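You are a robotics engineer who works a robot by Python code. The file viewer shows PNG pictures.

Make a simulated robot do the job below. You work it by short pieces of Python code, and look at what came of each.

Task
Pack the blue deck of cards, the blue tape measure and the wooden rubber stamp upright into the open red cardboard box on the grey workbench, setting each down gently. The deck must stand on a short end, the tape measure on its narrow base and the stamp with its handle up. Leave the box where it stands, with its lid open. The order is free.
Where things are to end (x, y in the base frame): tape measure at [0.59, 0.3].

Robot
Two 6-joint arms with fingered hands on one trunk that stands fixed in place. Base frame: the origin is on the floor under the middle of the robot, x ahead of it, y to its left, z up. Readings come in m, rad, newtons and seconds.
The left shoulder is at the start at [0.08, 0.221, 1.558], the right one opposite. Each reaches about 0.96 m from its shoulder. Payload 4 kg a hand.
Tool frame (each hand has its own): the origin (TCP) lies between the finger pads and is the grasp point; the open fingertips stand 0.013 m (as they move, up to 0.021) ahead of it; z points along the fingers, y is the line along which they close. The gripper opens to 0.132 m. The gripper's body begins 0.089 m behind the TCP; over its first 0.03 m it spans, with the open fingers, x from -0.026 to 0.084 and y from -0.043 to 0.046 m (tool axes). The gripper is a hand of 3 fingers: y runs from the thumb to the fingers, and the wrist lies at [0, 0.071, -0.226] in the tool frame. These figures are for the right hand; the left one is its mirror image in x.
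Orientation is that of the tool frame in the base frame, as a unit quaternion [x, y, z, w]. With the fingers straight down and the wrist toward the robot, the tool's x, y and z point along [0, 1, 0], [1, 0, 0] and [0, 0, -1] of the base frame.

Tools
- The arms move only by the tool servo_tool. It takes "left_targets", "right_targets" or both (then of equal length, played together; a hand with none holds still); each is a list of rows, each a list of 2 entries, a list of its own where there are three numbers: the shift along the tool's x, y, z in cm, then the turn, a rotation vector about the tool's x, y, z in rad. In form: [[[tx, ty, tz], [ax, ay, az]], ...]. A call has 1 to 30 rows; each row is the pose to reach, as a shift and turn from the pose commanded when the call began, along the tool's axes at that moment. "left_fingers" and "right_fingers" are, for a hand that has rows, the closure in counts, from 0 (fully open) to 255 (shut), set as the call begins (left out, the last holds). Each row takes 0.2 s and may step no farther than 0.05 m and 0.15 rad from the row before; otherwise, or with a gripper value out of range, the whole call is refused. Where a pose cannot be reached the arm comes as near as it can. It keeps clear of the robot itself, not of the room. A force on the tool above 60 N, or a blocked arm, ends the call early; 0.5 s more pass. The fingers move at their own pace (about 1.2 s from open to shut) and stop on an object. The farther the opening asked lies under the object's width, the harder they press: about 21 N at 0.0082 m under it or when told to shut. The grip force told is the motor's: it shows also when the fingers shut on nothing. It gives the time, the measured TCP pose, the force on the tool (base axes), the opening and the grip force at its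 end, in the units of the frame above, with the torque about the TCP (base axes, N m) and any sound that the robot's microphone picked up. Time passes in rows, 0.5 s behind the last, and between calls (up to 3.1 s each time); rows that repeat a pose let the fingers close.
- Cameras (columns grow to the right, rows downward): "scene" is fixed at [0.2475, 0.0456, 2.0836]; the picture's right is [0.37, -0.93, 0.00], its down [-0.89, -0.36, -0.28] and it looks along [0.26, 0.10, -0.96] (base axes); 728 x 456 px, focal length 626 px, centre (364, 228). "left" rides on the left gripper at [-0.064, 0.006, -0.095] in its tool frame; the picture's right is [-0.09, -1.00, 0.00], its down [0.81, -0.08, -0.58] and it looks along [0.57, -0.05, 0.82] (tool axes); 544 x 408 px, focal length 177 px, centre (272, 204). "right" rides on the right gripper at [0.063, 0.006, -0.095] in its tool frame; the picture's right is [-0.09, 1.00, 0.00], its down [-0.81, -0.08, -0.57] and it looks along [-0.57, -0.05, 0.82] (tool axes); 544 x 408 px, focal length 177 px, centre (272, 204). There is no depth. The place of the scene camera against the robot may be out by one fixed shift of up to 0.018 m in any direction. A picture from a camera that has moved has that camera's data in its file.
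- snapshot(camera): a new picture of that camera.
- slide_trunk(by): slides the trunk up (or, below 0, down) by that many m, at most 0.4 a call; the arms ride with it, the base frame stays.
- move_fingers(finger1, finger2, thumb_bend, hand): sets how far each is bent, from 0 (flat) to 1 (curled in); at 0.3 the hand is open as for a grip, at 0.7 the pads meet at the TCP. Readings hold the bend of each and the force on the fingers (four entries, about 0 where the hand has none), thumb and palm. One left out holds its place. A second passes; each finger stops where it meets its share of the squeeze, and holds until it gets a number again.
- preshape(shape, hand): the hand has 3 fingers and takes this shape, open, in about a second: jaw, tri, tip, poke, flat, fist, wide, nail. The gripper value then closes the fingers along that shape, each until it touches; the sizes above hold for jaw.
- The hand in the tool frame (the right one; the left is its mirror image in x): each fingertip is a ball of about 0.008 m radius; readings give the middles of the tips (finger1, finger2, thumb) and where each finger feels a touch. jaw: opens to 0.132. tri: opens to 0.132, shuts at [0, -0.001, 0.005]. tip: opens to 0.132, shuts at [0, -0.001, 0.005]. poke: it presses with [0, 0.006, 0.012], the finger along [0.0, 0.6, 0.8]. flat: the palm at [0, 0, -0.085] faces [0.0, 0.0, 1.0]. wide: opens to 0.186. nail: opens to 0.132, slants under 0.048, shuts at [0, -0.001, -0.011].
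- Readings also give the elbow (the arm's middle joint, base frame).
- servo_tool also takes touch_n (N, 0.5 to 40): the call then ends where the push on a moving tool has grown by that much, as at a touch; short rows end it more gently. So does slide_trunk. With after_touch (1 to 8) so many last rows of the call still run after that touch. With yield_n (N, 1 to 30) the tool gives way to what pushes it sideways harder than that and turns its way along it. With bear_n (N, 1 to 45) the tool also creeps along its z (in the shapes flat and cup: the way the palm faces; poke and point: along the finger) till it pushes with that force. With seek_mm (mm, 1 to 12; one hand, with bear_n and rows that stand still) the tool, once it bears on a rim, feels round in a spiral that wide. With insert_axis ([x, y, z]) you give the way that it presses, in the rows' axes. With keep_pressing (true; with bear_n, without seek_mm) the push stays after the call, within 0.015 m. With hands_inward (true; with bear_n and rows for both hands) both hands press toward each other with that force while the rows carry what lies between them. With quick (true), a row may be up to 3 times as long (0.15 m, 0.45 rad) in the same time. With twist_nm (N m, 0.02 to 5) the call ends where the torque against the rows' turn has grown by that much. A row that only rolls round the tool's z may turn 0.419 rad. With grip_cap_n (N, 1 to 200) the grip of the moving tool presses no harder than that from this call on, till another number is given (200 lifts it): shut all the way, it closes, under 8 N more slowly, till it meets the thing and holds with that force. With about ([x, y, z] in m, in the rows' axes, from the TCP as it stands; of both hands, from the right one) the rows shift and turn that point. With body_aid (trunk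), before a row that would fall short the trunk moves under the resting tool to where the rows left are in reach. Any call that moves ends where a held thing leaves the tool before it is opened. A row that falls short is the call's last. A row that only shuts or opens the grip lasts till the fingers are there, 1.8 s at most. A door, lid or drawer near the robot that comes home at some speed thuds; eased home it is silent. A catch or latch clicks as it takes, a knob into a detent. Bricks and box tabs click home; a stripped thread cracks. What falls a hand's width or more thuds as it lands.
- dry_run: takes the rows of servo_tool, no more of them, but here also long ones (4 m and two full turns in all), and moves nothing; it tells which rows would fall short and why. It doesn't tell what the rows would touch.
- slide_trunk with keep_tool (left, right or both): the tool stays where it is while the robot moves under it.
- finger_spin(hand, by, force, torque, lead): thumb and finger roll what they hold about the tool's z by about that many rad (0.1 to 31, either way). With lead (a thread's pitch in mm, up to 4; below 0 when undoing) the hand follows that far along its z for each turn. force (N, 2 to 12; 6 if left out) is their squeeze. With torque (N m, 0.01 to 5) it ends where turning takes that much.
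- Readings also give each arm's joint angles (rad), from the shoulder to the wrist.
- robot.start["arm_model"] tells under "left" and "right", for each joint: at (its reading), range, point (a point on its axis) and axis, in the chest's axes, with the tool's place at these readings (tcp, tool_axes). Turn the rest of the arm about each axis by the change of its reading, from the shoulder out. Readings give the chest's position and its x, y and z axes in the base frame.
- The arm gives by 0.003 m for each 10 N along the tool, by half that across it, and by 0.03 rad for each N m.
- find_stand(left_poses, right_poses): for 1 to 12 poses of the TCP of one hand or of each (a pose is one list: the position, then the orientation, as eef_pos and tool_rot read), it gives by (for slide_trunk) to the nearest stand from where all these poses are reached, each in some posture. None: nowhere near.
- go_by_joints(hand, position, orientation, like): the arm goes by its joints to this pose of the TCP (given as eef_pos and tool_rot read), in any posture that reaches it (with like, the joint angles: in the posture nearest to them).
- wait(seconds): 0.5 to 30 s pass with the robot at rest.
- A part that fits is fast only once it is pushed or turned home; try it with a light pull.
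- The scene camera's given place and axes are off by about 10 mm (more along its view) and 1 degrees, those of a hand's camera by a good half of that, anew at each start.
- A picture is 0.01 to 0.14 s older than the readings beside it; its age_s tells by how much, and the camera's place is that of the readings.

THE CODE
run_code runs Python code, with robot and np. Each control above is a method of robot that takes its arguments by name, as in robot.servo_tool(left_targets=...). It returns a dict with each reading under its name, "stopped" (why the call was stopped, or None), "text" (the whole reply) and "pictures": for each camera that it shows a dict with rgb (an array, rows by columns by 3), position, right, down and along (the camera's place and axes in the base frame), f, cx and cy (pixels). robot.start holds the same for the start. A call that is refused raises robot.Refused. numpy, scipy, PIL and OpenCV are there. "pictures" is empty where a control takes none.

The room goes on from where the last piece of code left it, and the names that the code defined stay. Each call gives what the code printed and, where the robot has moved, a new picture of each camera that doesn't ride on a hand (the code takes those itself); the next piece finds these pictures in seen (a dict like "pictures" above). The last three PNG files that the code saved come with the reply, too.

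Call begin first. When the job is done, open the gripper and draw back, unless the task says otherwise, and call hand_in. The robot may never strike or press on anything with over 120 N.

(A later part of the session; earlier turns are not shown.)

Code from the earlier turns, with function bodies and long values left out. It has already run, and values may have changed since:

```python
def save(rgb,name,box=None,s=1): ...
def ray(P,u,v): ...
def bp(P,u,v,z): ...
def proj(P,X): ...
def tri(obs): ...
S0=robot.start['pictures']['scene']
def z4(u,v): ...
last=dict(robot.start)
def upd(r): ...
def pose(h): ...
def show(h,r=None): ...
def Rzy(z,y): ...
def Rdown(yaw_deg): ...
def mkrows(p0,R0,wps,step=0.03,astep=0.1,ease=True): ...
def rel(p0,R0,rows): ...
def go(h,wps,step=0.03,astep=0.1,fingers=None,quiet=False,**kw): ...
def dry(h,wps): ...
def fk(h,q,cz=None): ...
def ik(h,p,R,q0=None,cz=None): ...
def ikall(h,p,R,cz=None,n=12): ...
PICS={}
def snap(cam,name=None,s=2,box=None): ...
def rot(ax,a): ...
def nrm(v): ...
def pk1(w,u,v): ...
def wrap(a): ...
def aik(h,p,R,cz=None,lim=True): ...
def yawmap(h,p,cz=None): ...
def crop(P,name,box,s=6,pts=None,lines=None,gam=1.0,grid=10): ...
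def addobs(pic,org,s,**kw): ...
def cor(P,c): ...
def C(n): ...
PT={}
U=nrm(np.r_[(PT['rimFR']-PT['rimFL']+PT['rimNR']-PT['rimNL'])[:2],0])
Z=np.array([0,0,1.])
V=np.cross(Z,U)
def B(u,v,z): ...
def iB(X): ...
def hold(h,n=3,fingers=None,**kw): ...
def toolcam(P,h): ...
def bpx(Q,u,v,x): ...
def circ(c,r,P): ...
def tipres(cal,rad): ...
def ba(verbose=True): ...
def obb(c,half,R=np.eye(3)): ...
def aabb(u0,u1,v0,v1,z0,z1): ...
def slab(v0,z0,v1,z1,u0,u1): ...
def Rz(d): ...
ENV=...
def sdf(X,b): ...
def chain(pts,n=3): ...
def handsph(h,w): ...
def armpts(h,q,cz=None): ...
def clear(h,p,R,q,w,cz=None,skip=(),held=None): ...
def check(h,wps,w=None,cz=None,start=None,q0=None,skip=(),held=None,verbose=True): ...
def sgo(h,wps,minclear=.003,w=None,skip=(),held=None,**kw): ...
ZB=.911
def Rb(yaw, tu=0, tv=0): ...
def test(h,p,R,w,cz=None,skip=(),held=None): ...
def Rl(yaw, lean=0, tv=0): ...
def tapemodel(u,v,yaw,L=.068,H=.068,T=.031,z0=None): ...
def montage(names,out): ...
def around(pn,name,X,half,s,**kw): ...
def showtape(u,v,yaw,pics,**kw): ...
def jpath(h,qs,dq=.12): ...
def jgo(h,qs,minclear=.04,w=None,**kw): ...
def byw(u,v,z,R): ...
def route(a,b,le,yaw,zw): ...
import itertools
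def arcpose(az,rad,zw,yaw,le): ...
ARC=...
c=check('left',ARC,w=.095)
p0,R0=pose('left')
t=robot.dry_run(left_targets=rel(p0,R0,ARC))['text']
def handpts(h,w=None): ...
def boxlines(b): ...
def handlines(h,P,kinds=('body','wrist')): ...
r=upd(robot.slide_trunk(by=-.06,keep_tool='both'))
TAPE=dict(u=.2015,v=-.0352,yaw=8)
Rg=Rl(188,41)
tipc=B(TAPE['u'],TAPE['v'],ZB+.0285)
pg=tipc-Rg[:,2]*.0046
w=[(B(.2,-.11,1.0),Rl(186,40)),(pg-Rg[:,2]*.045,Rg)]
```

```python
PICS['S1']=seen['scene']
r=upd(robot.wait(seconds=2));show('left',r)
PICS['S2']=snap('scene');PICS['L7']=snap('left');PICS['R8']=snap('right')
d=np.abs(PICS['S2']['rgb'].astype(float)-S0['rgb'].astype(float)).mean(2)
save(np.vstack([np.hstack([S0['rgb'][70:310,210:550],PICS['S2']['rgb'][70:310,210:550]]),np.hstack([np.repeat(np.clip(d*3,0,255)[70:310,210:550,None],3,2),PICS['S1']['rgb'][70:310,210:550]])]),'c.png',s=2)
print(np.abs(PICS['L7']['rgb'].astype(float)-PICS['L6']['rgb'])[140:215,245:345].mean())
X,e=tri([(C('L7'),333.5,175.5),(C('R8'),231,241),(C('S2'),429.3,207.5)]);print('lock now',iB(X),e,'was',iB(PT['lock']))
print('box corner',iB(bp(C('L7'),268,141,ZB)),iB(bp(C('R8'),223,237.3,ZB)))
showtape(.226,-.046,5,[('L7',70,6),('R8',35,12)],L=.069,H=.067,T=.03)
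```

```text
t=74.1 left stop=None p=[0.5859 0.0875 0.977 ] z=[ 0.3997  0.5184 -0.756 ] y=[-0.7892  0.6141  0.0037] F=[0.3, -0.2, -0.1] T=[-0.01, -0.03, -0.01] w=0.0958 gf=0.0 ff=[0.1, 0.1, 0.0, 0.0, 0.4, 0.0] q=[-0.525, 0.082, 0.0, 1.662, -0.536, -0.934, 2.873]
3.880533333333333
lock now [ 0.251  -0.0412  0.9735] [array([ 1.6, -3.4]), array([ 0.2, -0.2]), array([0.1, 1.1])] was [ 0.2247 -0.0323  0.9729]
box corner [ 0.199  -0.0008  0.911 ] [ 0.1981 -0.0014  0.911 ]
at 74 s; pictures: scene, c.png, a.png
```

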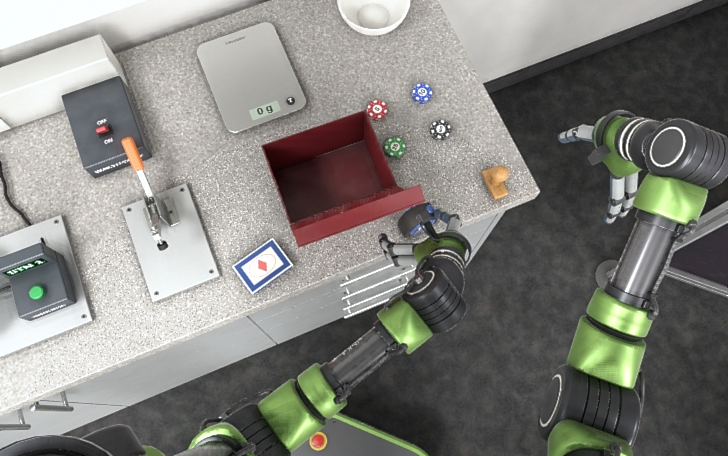

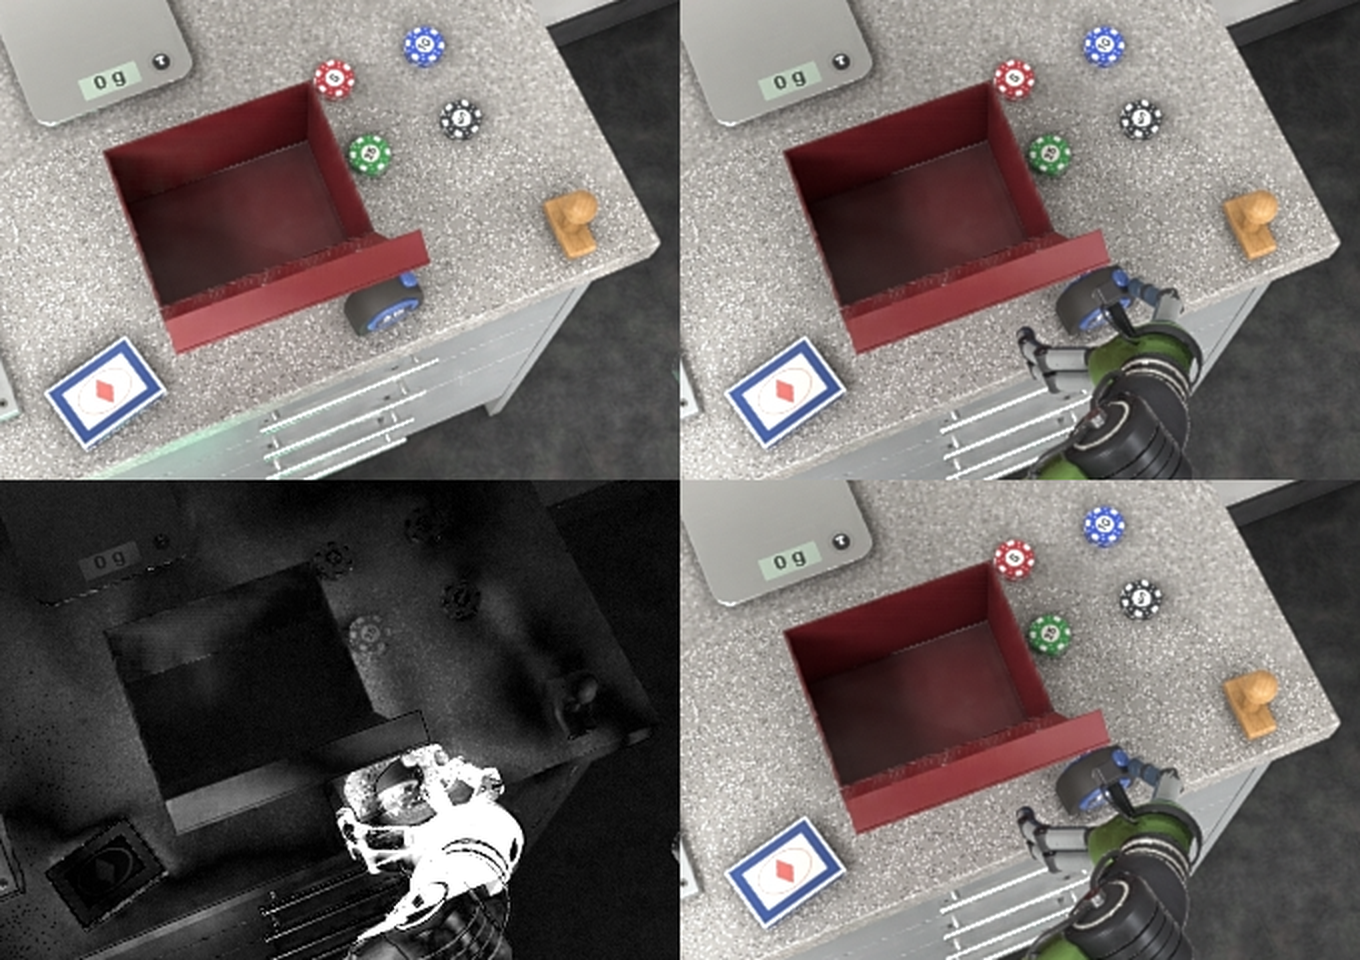

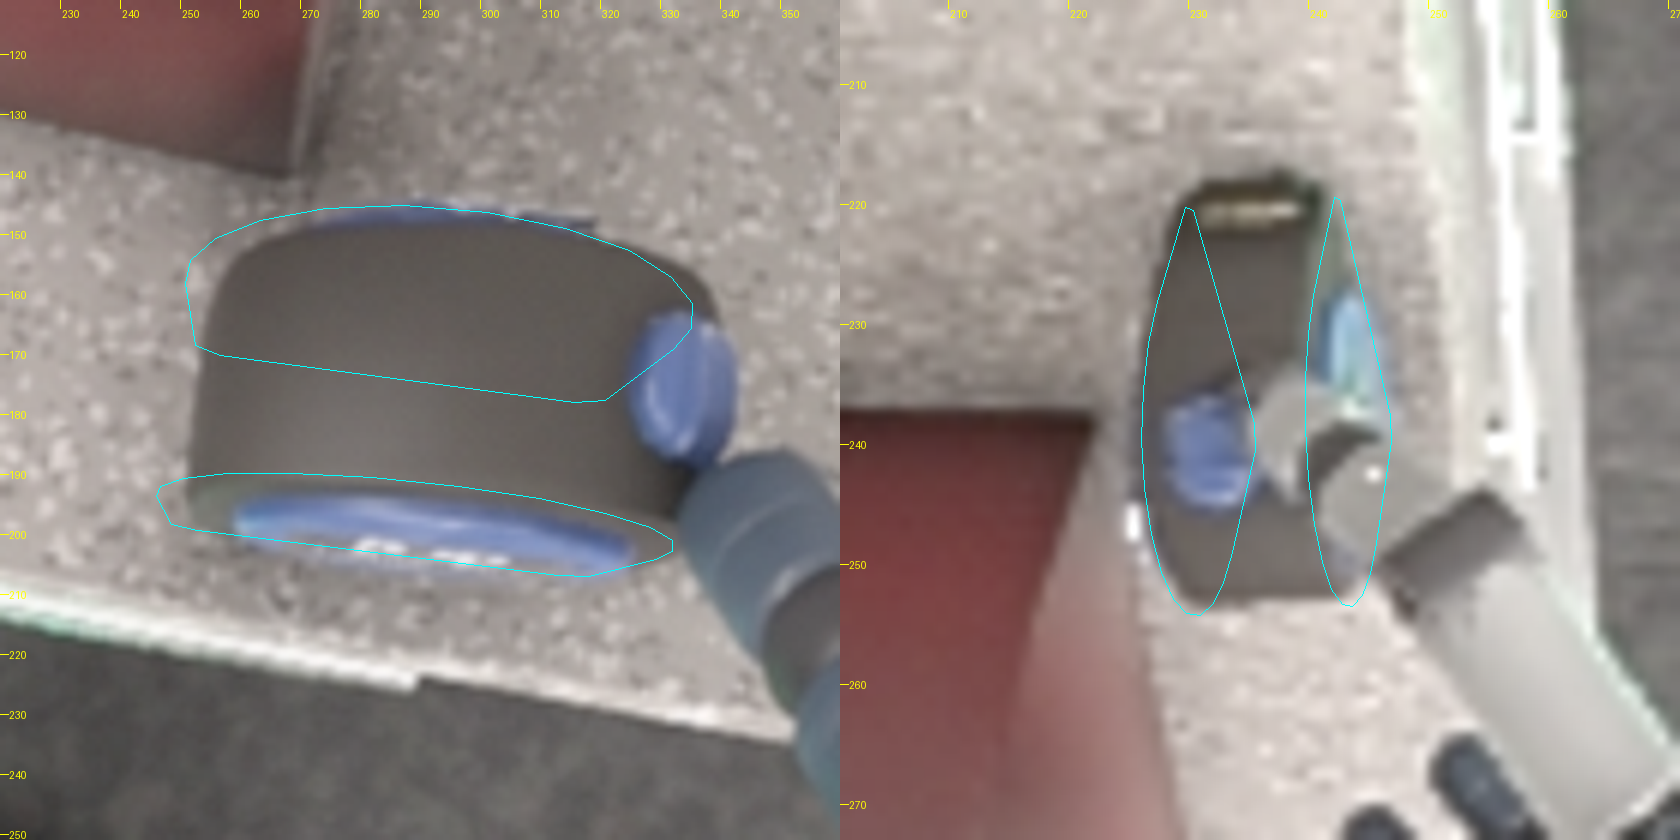

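```python
TAPE=dict(u=.229,v=-.0458,yaw=7)
def settape(): ENV['tape']=obb((TAPE['u'],TAPE['v'],ZB+.034),(.035,.017,.034),Rz(TAPE['yaw']))
settape()
p,R=pose('left')
Rg=Rl(187,40);tipc=B(TAPE['u'],TAPE['v'],ZB+.0285);pg=tipc-Rg[:,2]*.0046
w=[(p-R[:,2]*.018+U*.008,R),(pg-Rg[:,2]*.06,Rg)]
sgo('left',w,minclear=.01,skip=['tape'],step=.008,astep=.05)
go('left',[(pg-Rg[:,2]*.05,Rg)],fingers=55)
PICS['L8']=snap('left');PICS['R9']=snap('right')
showtape(TAPE['u'],TAPE['v'],TAPE['yaw'],[('L8',110,4),('R9',44,10)],L=.069,H=.067,T=.03)
```

```text
[ 0.215 -0.079  0.991] mg 0.12 jump 0.02 q [-0.55  0.11  1.67 -0.54 -0.97  2.88] | lid:24(body) flap:42(body) bench:51(fing) wN:59(fing)
  [ 0.234 -0.087  0.989] mg 0.11 jump 0.01 q [-0.57  0.14  1.62 -0.53 -0.97  2.89] | lid:31(body) flap:43(body) bench:61(fing) wN:69(fing)
t=75.8 left stop=None p=[0.591  0.0528 0.9892] z=[ 0.401   0.5028 -0.7657] y=[-0.7801  0.6257  0.0023] F=[0.4, 0.2, 0.0] T=[-0.04, -0.01, -0.01] w=0.0958 gf=0.1 ff=[0.0, 0.1, 0.0, 0.0, 0.1, 0.0] q=[-0.579, 0.14, 0.0, 1.634, -0.545, -0.979, 2.897]
   > left joints allow a turn about the tool's z of: [1.92, 0.0]
t=76.5 left stop=None p=[0.5953 0.0587 0.981 ] z=[ 0.401   0.5028 -0.7657] y=[-0.7801  0.6257  0.0023] F=[-0.6, 0.6, 0.4] T=[-0.05, 0.01, -0.02] w=0.1036 gf=0.0 ff=[0.1, 0.0, 0.0, 0.1, 0.1, 0.1] q=[-0.564, 0.138, 0.0, 1.609, -0.541, -0.951, 2.897]
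   > left joints allow a turn about the tool's z of: [1.92, 0.0]
at 77 s; pictures: scene, a.png
```

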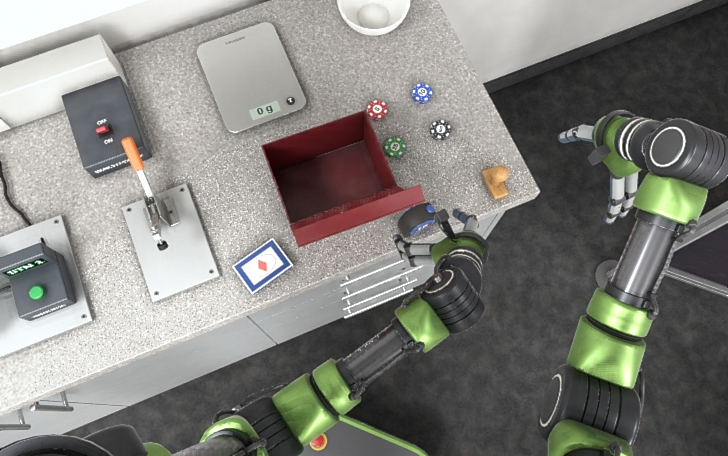

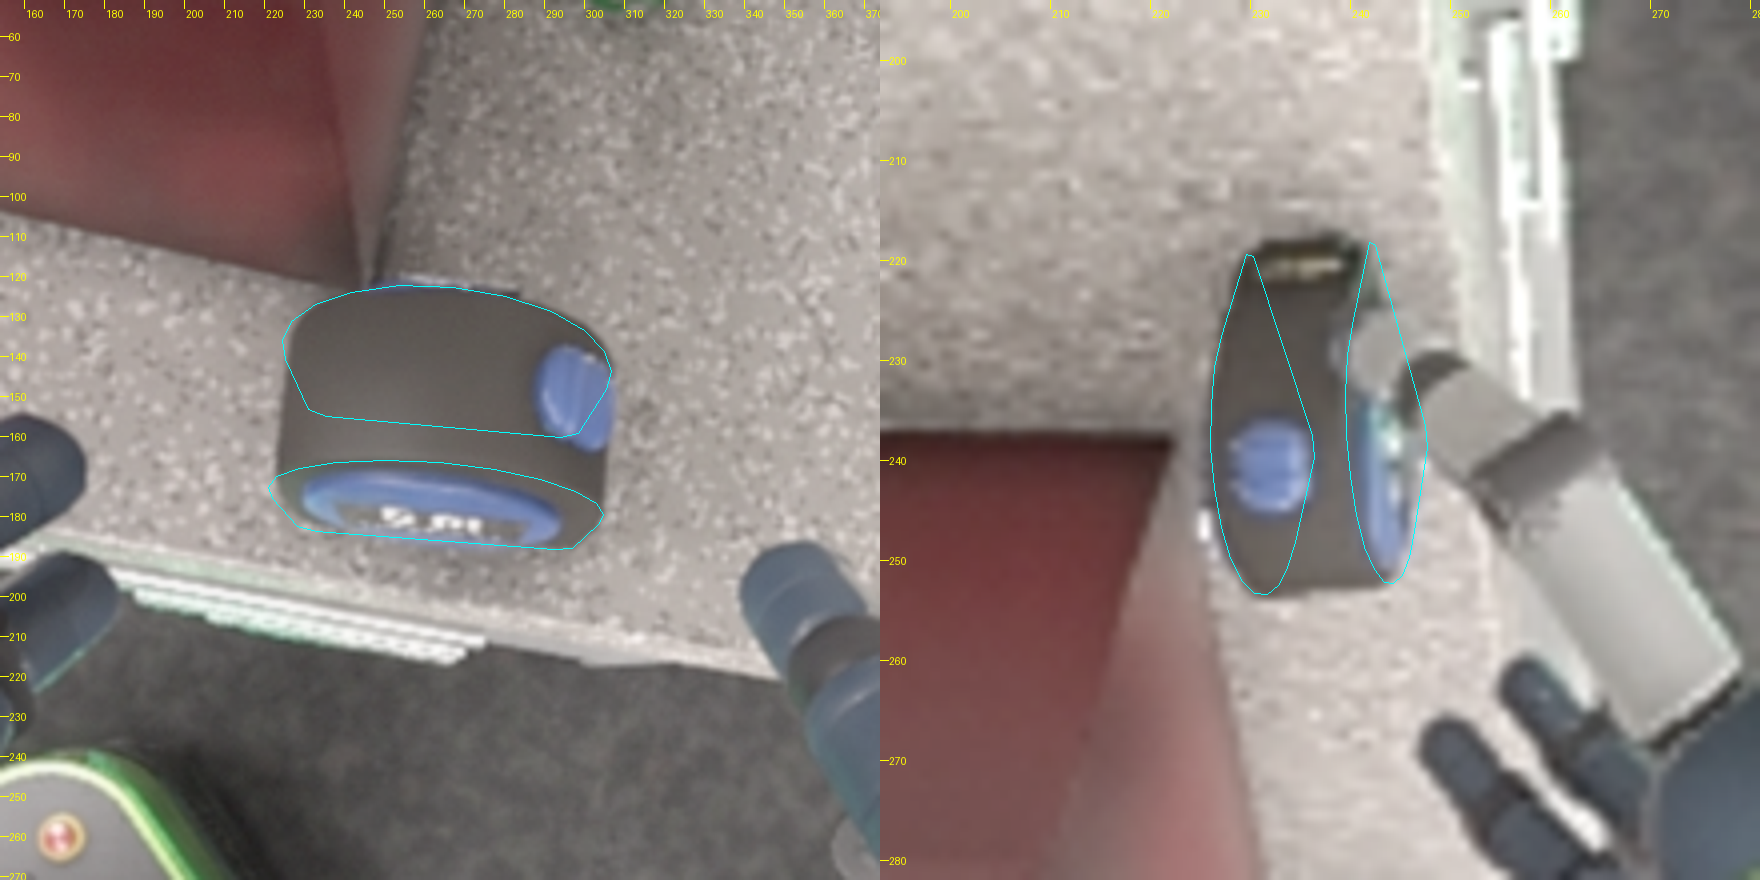

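```python
sgo('left',[(pg,Rg)],minclear=.008,skip=['tape'],step=.008,touch_n=5)
go('left',[(pg,Rg)])
PICS['L9']=snap('left');PICS['R10']=snap('right')
print(iB(pose('left')[0]),iB(pg))
showtape(TAPE['u'],TAPE['v'],TAPE['yaw'],[('L9',130,4),('R10',44,10)],L=.069,H=.067,T=.03)
```

```text
[ 0.229 -0.049  0.943] mg 0.11 jump 0.04 q [-0.48  0.16  1.47 -0.52 -0.8   2.89] | bench:12(fing) lid:25(body) wN:36(fing) wR:46(fing)
t=79.1 left stop=None p=[0.6173 0.0821 0.9431] z=[ 0.4112  0.4984 -0.7632] y=[-0.7767  0.6298 -0.0071] F=[0.1, 0.3, 1.0] T=[0.0, 0.02, -0.01] w=0.1037 gf=0.1 ff=[0.0, 0.1, 0.0, 0.0, 0.1, 0.1] q=[-0.49, 0.152, 0.0, 1.48, -0.529, -0.805, 2.89]
   > left joints allow a turn about the tool's z of: [2.618, 0.0]
t=79.8 left stop=None p=[0.6153 0.0828 0.9424] z=[ 0.4035  0.4962 -0.7688] y=[-0.776   0.6308 -0.0001] F=[0.7, 0.2, 0.2] T=[-0.02, -0.03, 0.0] w=0.1037 gf=0.1 ff=[0.1, 0.0, 0.0, 0.1, 0.0, 0.1] q=[-0.487, 0.148, 0.0, 1.487, -0.515, -0.812, 2.88]
   > left joints allow a turn about the tool's z of: [2.443, 0.0]
[ 0.2294 -0.0492  0.9424] [ 0.2294 -0.0487  0.943 ]
at 80 s; pictures: scene, a.png
```

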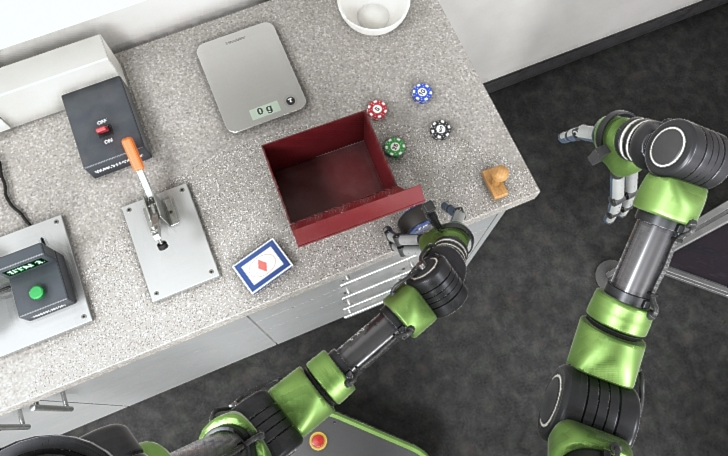

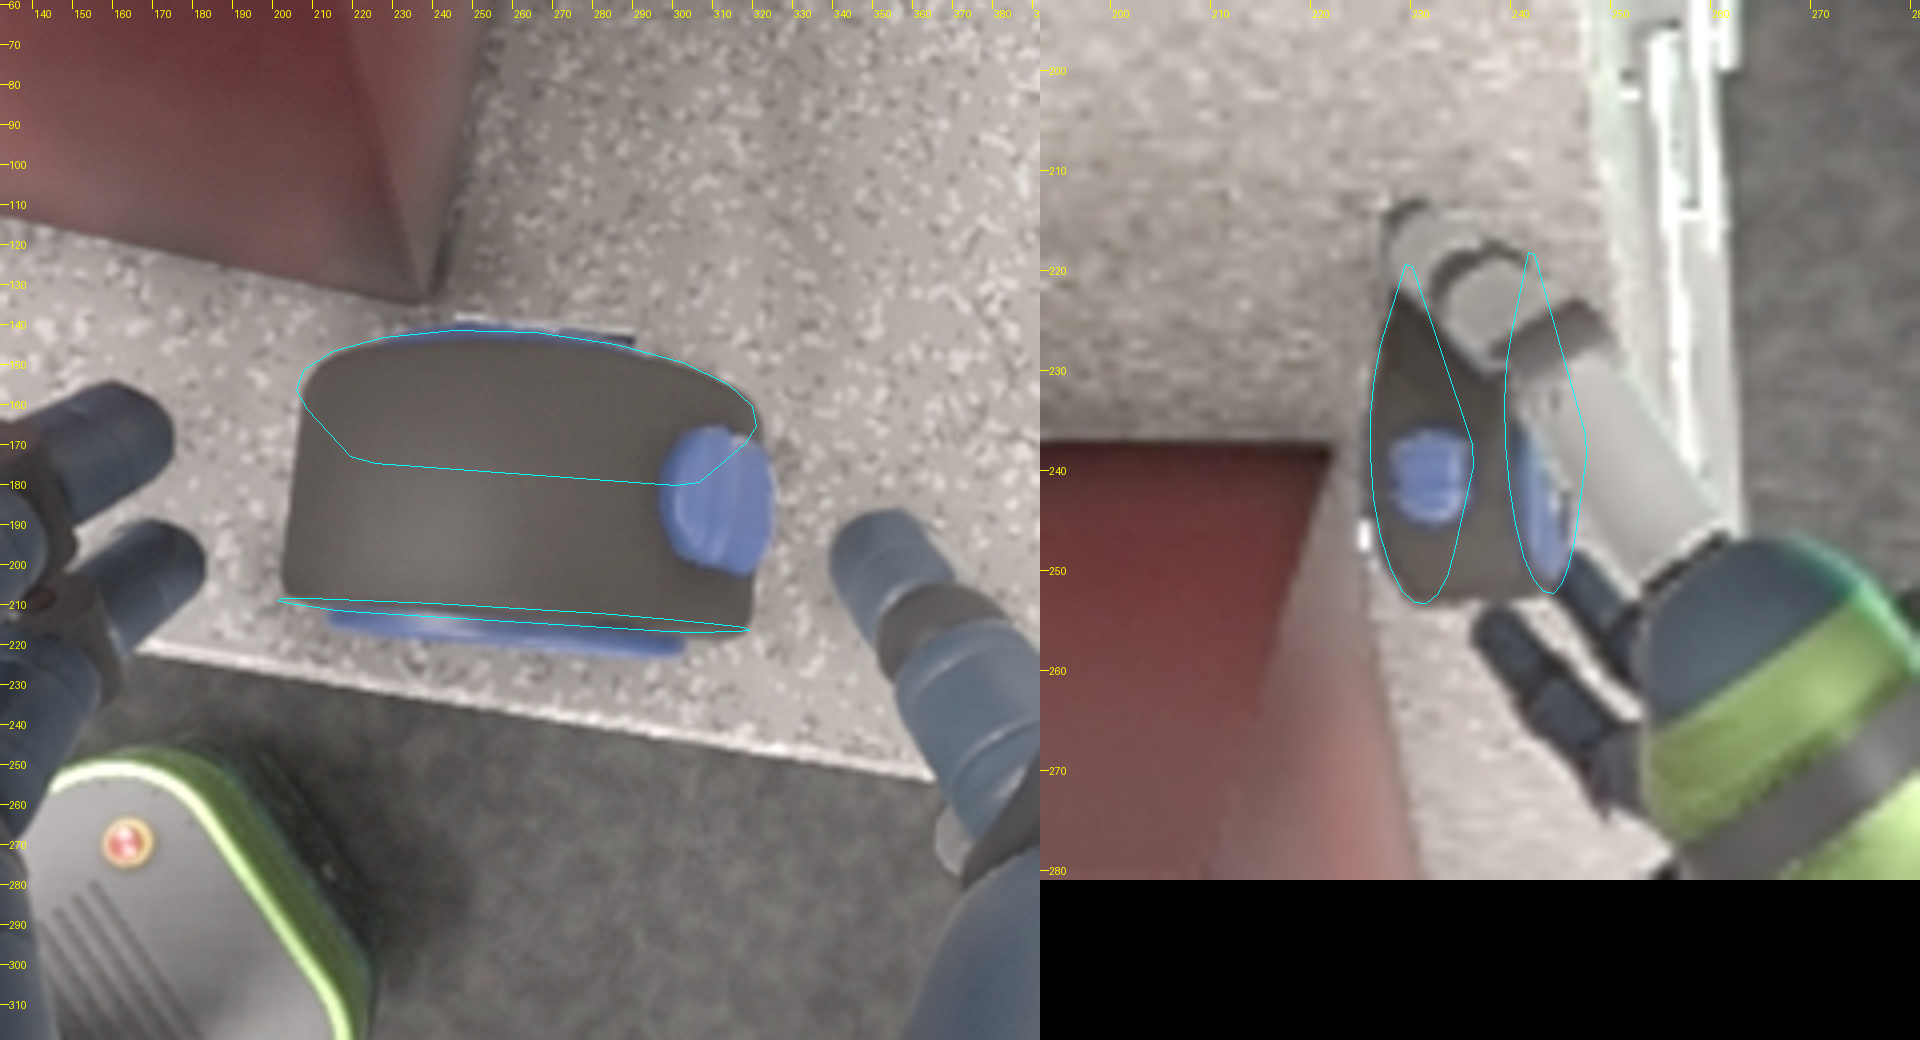

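```python
r=hold('left',2,104);show('left')
r=hold('left',6,150,grip_cap_n=18);show('left',r);print(r['left_fingertips'])
PICS['L10']=snap('left')
pgT,RgT=pose('left')
if .06<last['left_gripper_width']<.075:
    go('left',[(pgT+Z*.015,RgT)],step=.005)
    r=upd(robot.wait(seconds=1));show('left',r);print(r['left_mean force'])
PICS['L11']=snap('left');PICS['R11']=snap('right')
crop(PICS['L10'],'t0',(150,110,390,270),3,gam=.7);crop(PICS['L11'],'t1',(150,110,390,270),3,gam=.7);montage(['t0','t1'],'a')
crop(PICS['R11'],'b',(190,190,310,330),6,gam=.7)
```

```text
t=81.1 left stop=None p=[0.6148 0.0832 0.9426] z=[ 0.4035  0.4962 -0.7688] y=[-0.776   0.6308 -0.0001] F=[-0.4, -1.2, 0.2] T=[0.01, 0.04, 0.02] w=0.0788 gf=0.2 ff=[0.0, 0.0, 0.1, 0.0, 0.0, 0.0] q=[-0.487, 0.147, 0.0, 1.491, -0.515, -0.813, 2.88]
t=82.9 left stop=None p=[0.6149 0.0833 0.9423] z=[ 0.4035  0.4962 -0.7688] y=[-0.776   0.6308 -0.0001] F=[0.1, 1.0, 0.3] T=[0.03, 0.05, -0.05] w=0.0651 gf=18.1 ff=[8.1, 9.9, 0.1, 0.1, 17.8, 0.1] q=[-0.487, 0.147, 0.0, 1.489, -0.513, -0.813, 2.878]
   > left joints allow a turn about the tool's z of: [2.443, 0.0]
[[-0.0113, 0.0416, 0.0048], [0.0113, 0.0421, 0.0046], [0.0001, -0.0412, 0.0042]]
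t=84.3 left stop=None p=[0.6136 0.0838 0.9568] z=[ 0.403   0.4941 -0.7704] y=[-0.7758  0.631  -0.001 ] F=[0.7, 0.5, -2.8] T=[-0.02, -0.02, -0.02] w=0.0651 gf=18.0 ff=[7.8, 9.8, 0.0, 0.1, 17.6, 0.0] q=[-0.487, 0.143, 0.0, 1.539, -0.494, -0.853, 2.85]
   > left joints allow a turn about the tool's z of: [2.269, 0.0]
t=85.3 left stop=None p=[0.6133 0.0838 0.9568] z=[ 0.4035  0.4962 -0.7688] y=[-0.776   0.6308 -0.0001] F=[0.2, 0.4, -2.1] T=[-0.01, -0.01, -0.02] w=0.0651 gf=17.8 ff=[7.9, 9.9, 0.0, 0.0, 17.5, 0.0] q=[-0.489, 0.143, 0.0, 1.539, -0.494, -0.853, 2.85]
[0.2, 0.1, -2.48]
at 85 s; pictures: scene, a.png, b.png
```

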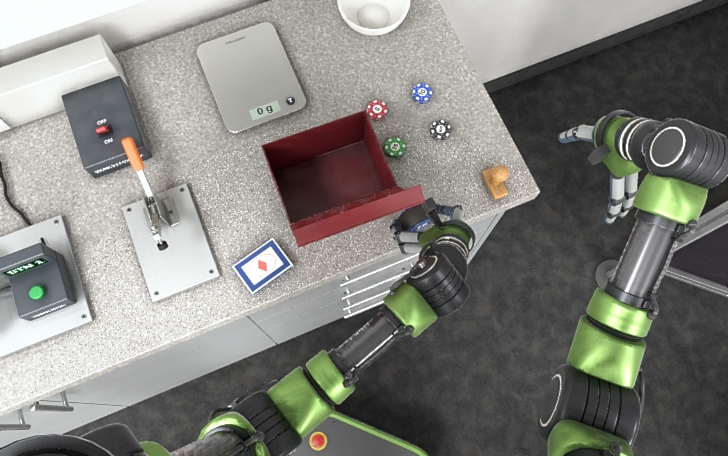

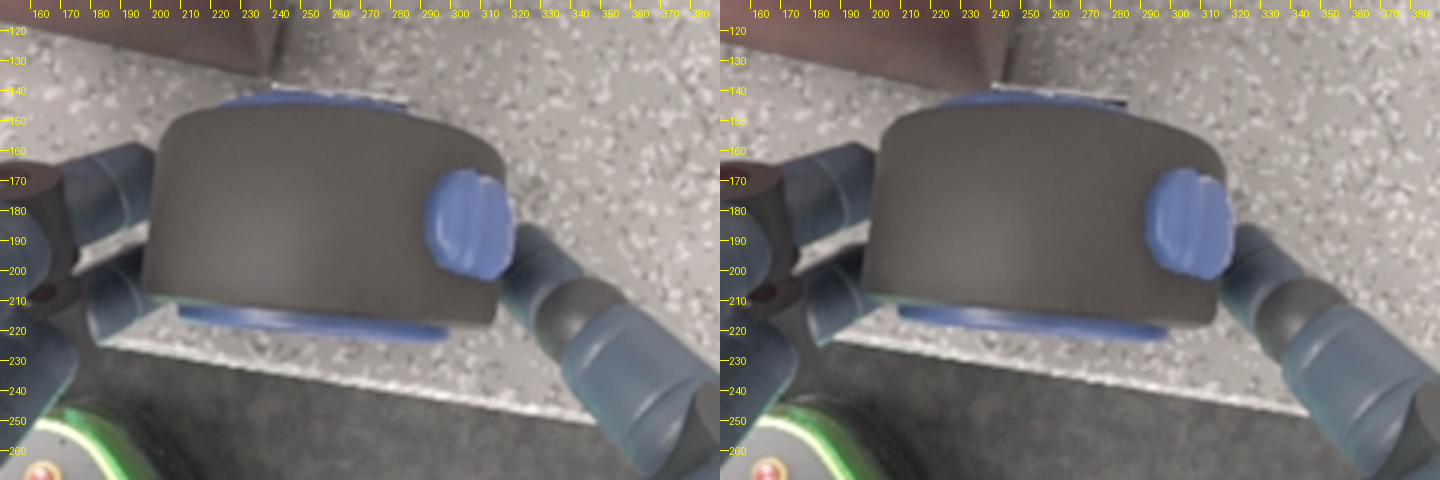

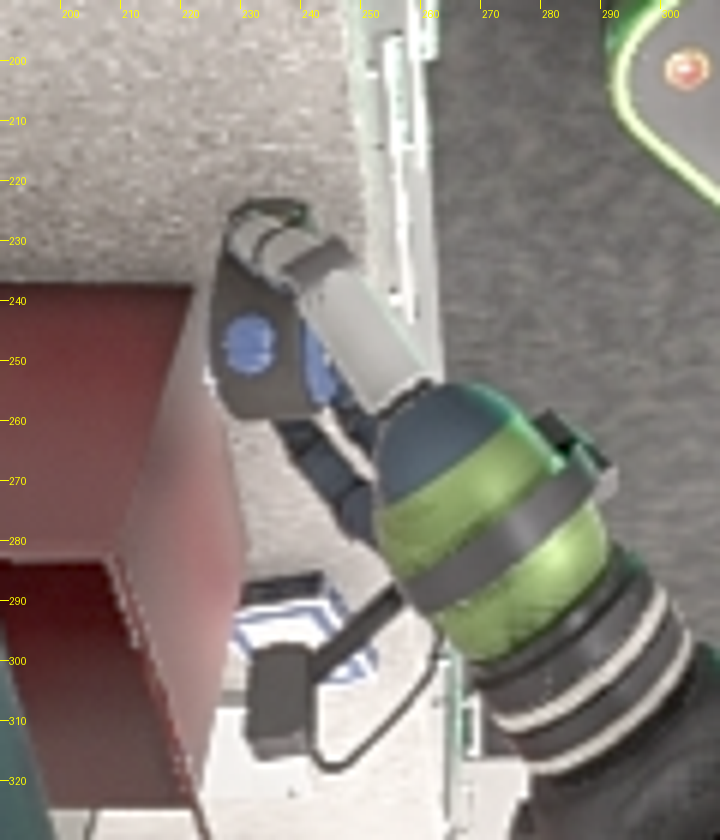

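```python
def tapesph(c,yaw,p,R):
    a=np.radians(yaw);e=np.cos(a)*U+np.sin(a)*V
    X=[c+e*x+Z*z for x,z in[(-.02,.015),(0,.015),(.02,.015),(-.019,.034),(.019,.034),(-.013,.048),(.015,.05),(0,.052),(0,.033)]]
    return np.array([np.r_[R.T@(x-p),.018] for x in X])
HT=tapesph(B(TAPE['u']-.002,TAPE['v'],ZB),7,pgT,RgT)
ENV.pop('tape')
w=[(B(.225,-.075,.975),Rg),(B(.2,-.12,.99),Rl(182,36)),ARC[-1]]
sgo('left',w,minclear=.008,held=HT,step=.015,astep=.05)
r=upd(robot.slide_trunk(by=.06,keep_tool='both'));show('left',r);print(last['chest position'])
STG=(-.075,.085);Rs=Rb(143)@Rb(187).T@RgT
ps=B(*STG,0)+Z*pgT[2]
wS=ARC[-2::-1][:-1]+[(B(-.135,-.06,1.02),Rl(172,5)),(B(-.11,.03,1.02),Rl(155,22)),(ps+Z*.035-U*.005,Rs),(ps+Z*.008,Rs)]
c=check('left',wS,held=HT);dry('left',wS)
```

```text
[ 0.225 -0.075  0.975] mg 0.12 jump 0.02 q [-0.54  0.12  1.61 -0.52 -0.92  2.88] | bench:16(held) lid:22(body) wN:38(held) wR:38(held)
  [ 0.2  -0.12  0.99] mg 0.14 jump 0.04 q [-0.58  0.01  1.81 -0.4  -1.    2.79] | bench:32(held) lid:35(body) flap:53(body) wN:63(held)
  [ 0.17  -0.135  0.99 ] mg 0.23 jump 0.03 q [-0.56 -0.09  1.93 -0.27 -1.01  2.69] | lid:54(body) bench:55(held) flap:59(body) wN:101(held)
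t=87.8 left stop=None p=[0.5125 0.0639 0.9908] z=[ 0.4027  0.3715 -0.8366] y=[-0.674   0.7387  0.0037] F=[-0.4, 0.4, -2.4] T=[0.0, 0.05, 0.0] w=0.065 gf=18.4 ff=[7.9, 9.9, 0.1, 0.0, 17.4, 0.0] q=[-0.572, -0.08, 0.0, 1.936, -0.288, -1.026, 2.707]
   > left joints allow a turn about the tool's z of: [1.571, -0.175]
t=89.3 left stop=None p=[0.5133 0.0655 0.9902] z=[ 0.4003  0.3728 -0.8371] y=[-0.6745  0.7382  0.0061] F=[0.2, 0.0, -2.5] T=[-0.01, -0.03, -0.02] w=0.065 gf=17.4 ff=[7.6, 9.9, 0.0, 0.0, 17.1, 0.0] q=[-0.571, -0.093, 0.0, 1.775, -0.326, -0.86, 2.77]
[0.0042, -0.0, 1.5576]
  [ 0.095 -0.174  0.983] mg 0.30 jump 0.09 q [-0.35 -0.27  1.99  0.31 -1.04  2.26] | lid:57(body) flap:60(body) bench:64(held) wN:115(held)
  [ 0.018 -0.212  0.984] mg 0.46 jump 0.03 q [-0.16 -0.39  2.11  0.58 -1.32  2.06] | lid:58(body) flap:63(body) bench:91(held) wN:126(body)
  [-0.02  -0.192  0.989] mg 0.44 jump 0.04 q [ 0.04 -0.4   2.13  0.65 -1.47  1.94] | lid:50(body) flap:55(wrist) bench:102(fing) wN:113(body)
  [-0.059 -0.164  0.989] mg 0.40 jump 0.04 q [ 0.25 -0.4   2.13  0.69 -1.6   1.78] | lid:41(body) flap:55(wrist) bench:83(fing) deck:86(fing)
  [-0.099 -0.131  0.989] mg 0.32 jump 0.04 q [ 0.46 -0.38  2.12  0.71 -1.69  1.69] | lid:32(body) flap:56(body) bench:62(held) deck:67(held)
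  [-0.135 -0.06   1.02 ] mg 0.28 jump 0.02 q [ 0.65 -0.28  2.13  0.71 -1.73  1.68] | lid:41(body) deck:55(held) bench:60(held) flap:69(body)
  [-0.11  0.03  1.02] mg 0.28 jump 0.05 q [ 0.67 -0.15  1.97  0.79 -1.69  1.24] | clamp:36(fing) lid:55(fing) wL:56(fing) deck:57(held)
  [-0.08   0.085  0.977] mg 0.34 jump 0.07 q [ 0.72 -0.08  1.67  0.94 -1.54  0.71] | clamp:27(fing) bench:32(held) wL:35(fing) deck:44(held)
  [-0.075  0.085  0.95 ] mg 0.48 jump 0.03 q [ 0.71 -0.07  1.58  0.94 -1.48  0.65] | bench:5(held) deck:28(fing) plate:29(fing) wL:30(fing)
every row is in reach
left fingertips at the last pose, as now bent (base frame): [[0.509, 0.436, 0.954], [0.49, 0.435, 0.939], [0.508, 0.353, 0.947]]
at 89 s; pictures: scene
```

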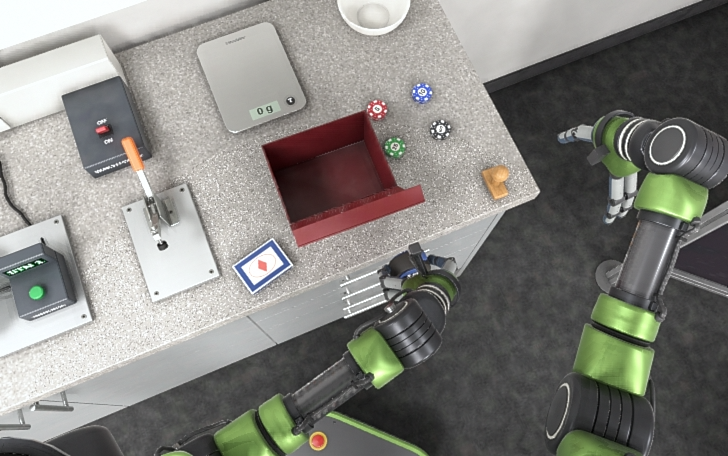

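```python
go('left',wS[:-1],step=.02,astep=.07)
r=upd(robot.wait(seconds=.5));print(r['left_mean force'])
PICS['L12']=snap('left','L12')
crop(PICS['L11'],'t0',(150,110,390,270),3,gam=.7);crop(PICS['L12'],'t1',(150,110,390,270),3,gam=.7);montage(['t0','t1'],'a')
```

```text
t=98.2 left stop=None p=[0.4978 0.3981 0.9762] z=[ 0.636   0.0742 -0.7681] y=[-0.1149  0.9934  0.0008] F=[-0.4, 0.1, -2.5] T=[0.0, 0.06, -0.01] w=0.0649 gf=17.8 ff=[7.4, 9.7, 0.0, 0.0, 16.8, 0.0] q=[0.723, -0.084, 0.0, 1.679, 0.941, -1.548, 0.702]
   > left joints allow a turn about the tool's z of: [4.014, -1.92]
[-0.31, -0.01, -2.32]
at 99 s; pictures: scene, L12.png, a.png
```

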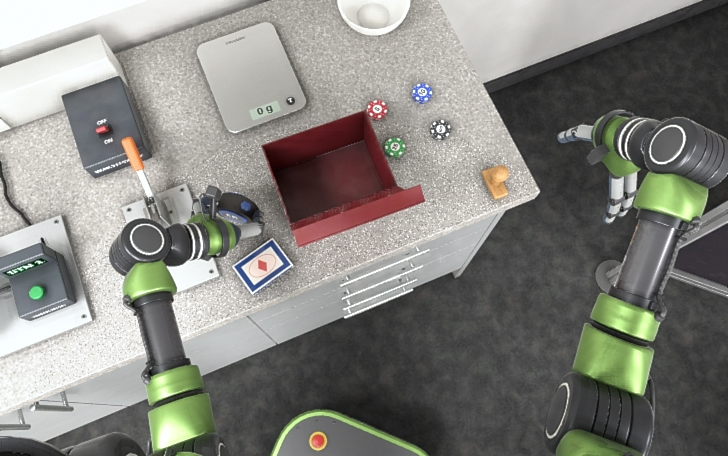

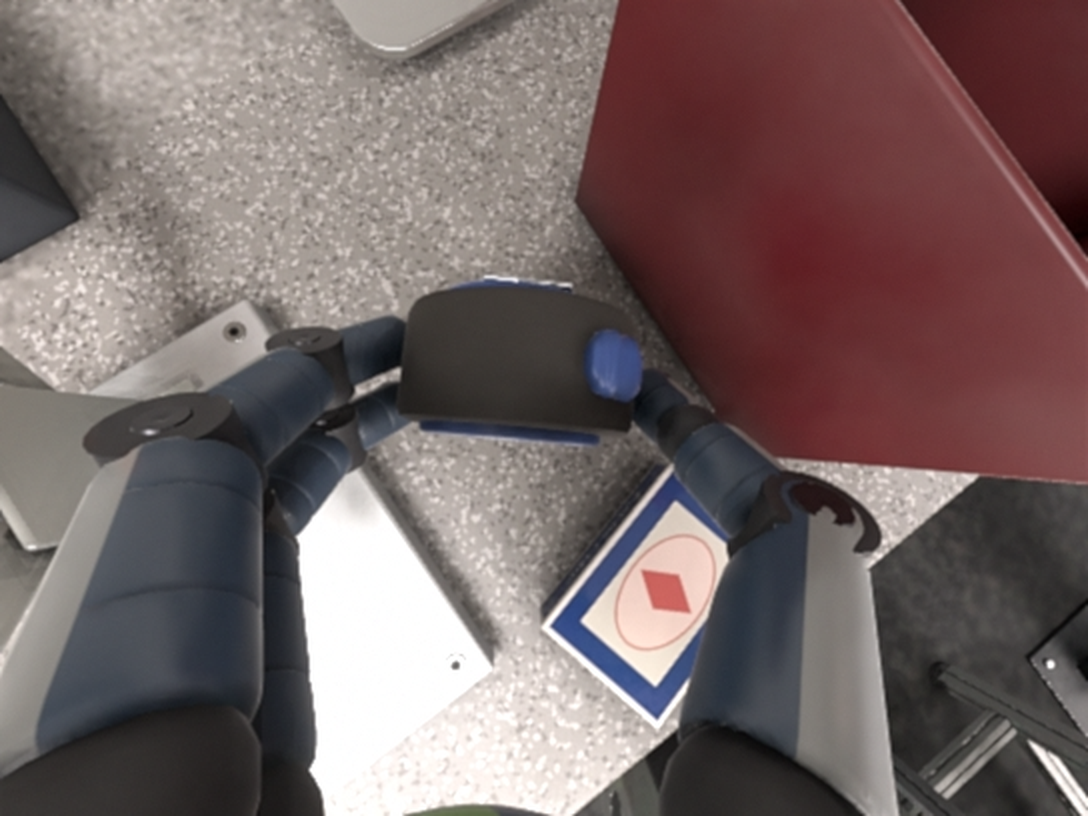

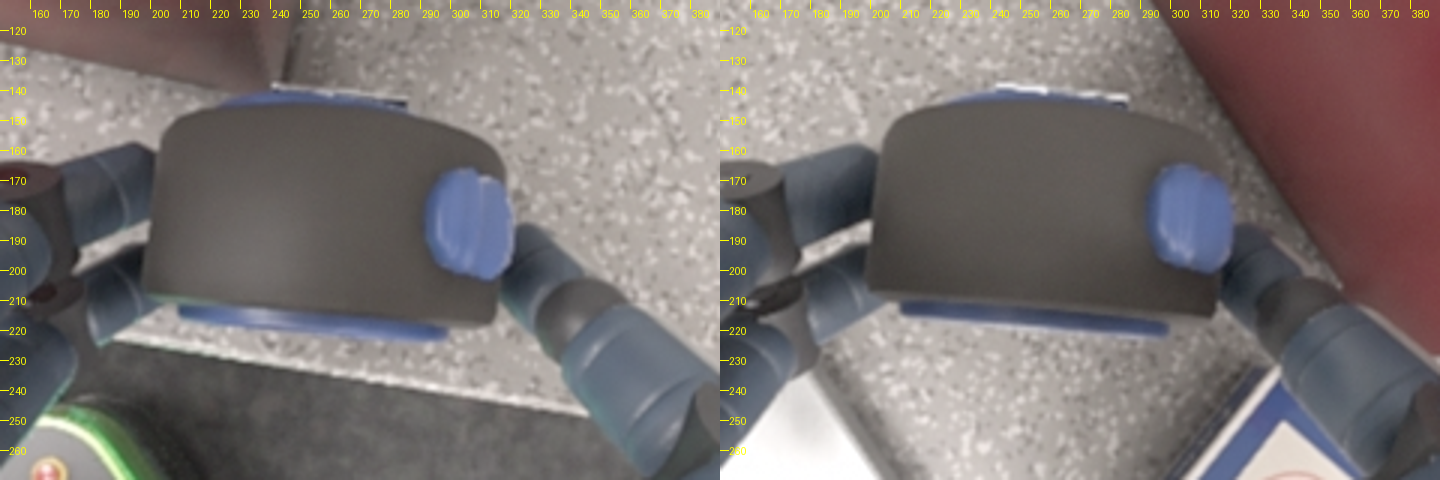

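```python
def fz(h='left',s=.8):
    r=upd(robot.wait(seconds=s));return np.array(r[h+'_mean force'])
def setdown(p,R,tn=2.0,above=.005,below=.005):
    go('left',[(p+Z*above,R)],step=.006,touch_n=4,quiet=True)
    if last['stopped']: print('EARLY',last['stopped']);show('left');return False
    go('left',[(p+Z*above,R)],quiet=True)
    print('hover',iB(pose('left')[0]),fz())
    r=go('left',[(p-Z*below,R)],step=.001,touch_n=tn)
    f=fz();print('down',iB(pose('left')[0]),f);return f
f=setdown(ps,Rs)
```

```text
hover [-0.0753  0.0846  0.948 ] [ 0.1   0.09 -2.78]
t=103.5 left stop=stopped in row 6 (left hand): the force on the tool changed by as much as was asked; the commanded pose now lies on the row's line, as far along as the tool got p=[0.4993 0.3952 0.9437] z=[ 0.6341  0.0769 -0.7695] y=[-0.1224  0.9925 -0.0018] F=[-0.3, 0.1, -1.6] T=[-0.01, 0.0, 0.04] w=0.0648 gf=17.5 ff=[7.4, 9.5, 0.1, 0.1, 16.8, 0.0] q=[0.707, -0.079, 0.0, 1.581, 0.946, -1.475, 0.642]
   > left joints allow a turn about the tool's z of: [4.014, -1.92]
   > stopped in row 6 (left hand): the force on the tool changed by as much as was asked; the commanded pose now lies on the row's line, as far along as the tool got
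down [-0.0757  0.085   0.9438] [ 0.11 -0.14 -1.94]
at 104 s; pictures: scene
```

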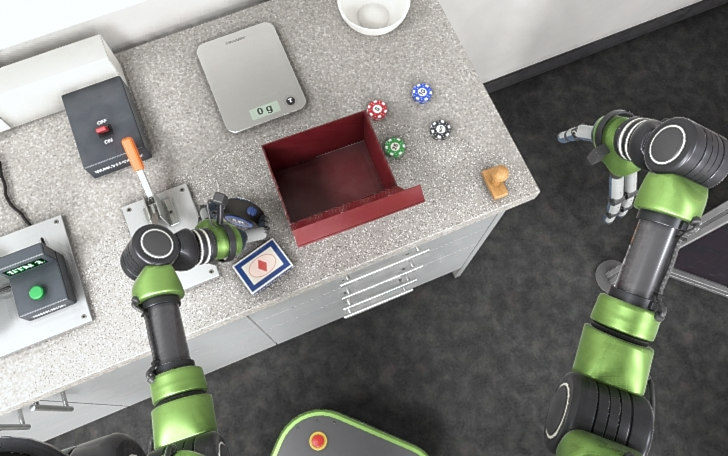

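```python
def nudge(d,h='left',n=3,**kw):
    p,R=pose(h);row=[list(map(float,R.T@np.array(d)*100)),[0,0,0]]
    return upd(robot.servo_tool(**{h+'_targets':[row]*n},**kw))
def seat(target=-.3,n=6,d=.0005):
    for i in range(n):
        f=fz()
        print(' z',pose('left')[0][2],f)
        if f[2]>target:return True
        nudge([0,0,-d])
    return False
if seat():
    for c in(126,118,105,85): r=hold('left',2,c);print(c,r['left_gripper_width'],r['left_finger_force'],r['left_force'])
    show('left',r)
    snap('left','L13')
```

```text
z 0.9438 [ 0.   -0.1  -1.95]
 z 0.9437 [-0.57  0.08 -1.04]
 z 0.9427 [0.13 0.71 0.74]
126 0.0688 0.5 [0.1, -0.3, 0.6]
118 0.0705 0.0 [0.3, 0.1, -0.2]
105 0.0774 0.1 [0.7, -0.1, -0.3]
85 0.0889 0.1 [-0.3, -0.9, -1.0]
t=110.9 left stop=None p=[0.5001 0.394  0.9424] z=[ 0.6359  0.0789 -0.7677] y=[-0.1232  0.9924 -0.    ] F=[-0.3, -0.9, -1.0] T=[0.03, -0.04, -0.01] w=0.0889 gf=0.1 ff=[0.0, 0.1, 0.1, 0.0, 0.0, 0.0] q=[0.703, -0.077, 0.0, 1.576, 0.944, -1.47, 0.639]
   > left joints allow a turn about the tool's z of: [4.014, -1.92]
at 111 s; pictures: scene, L13.png
```

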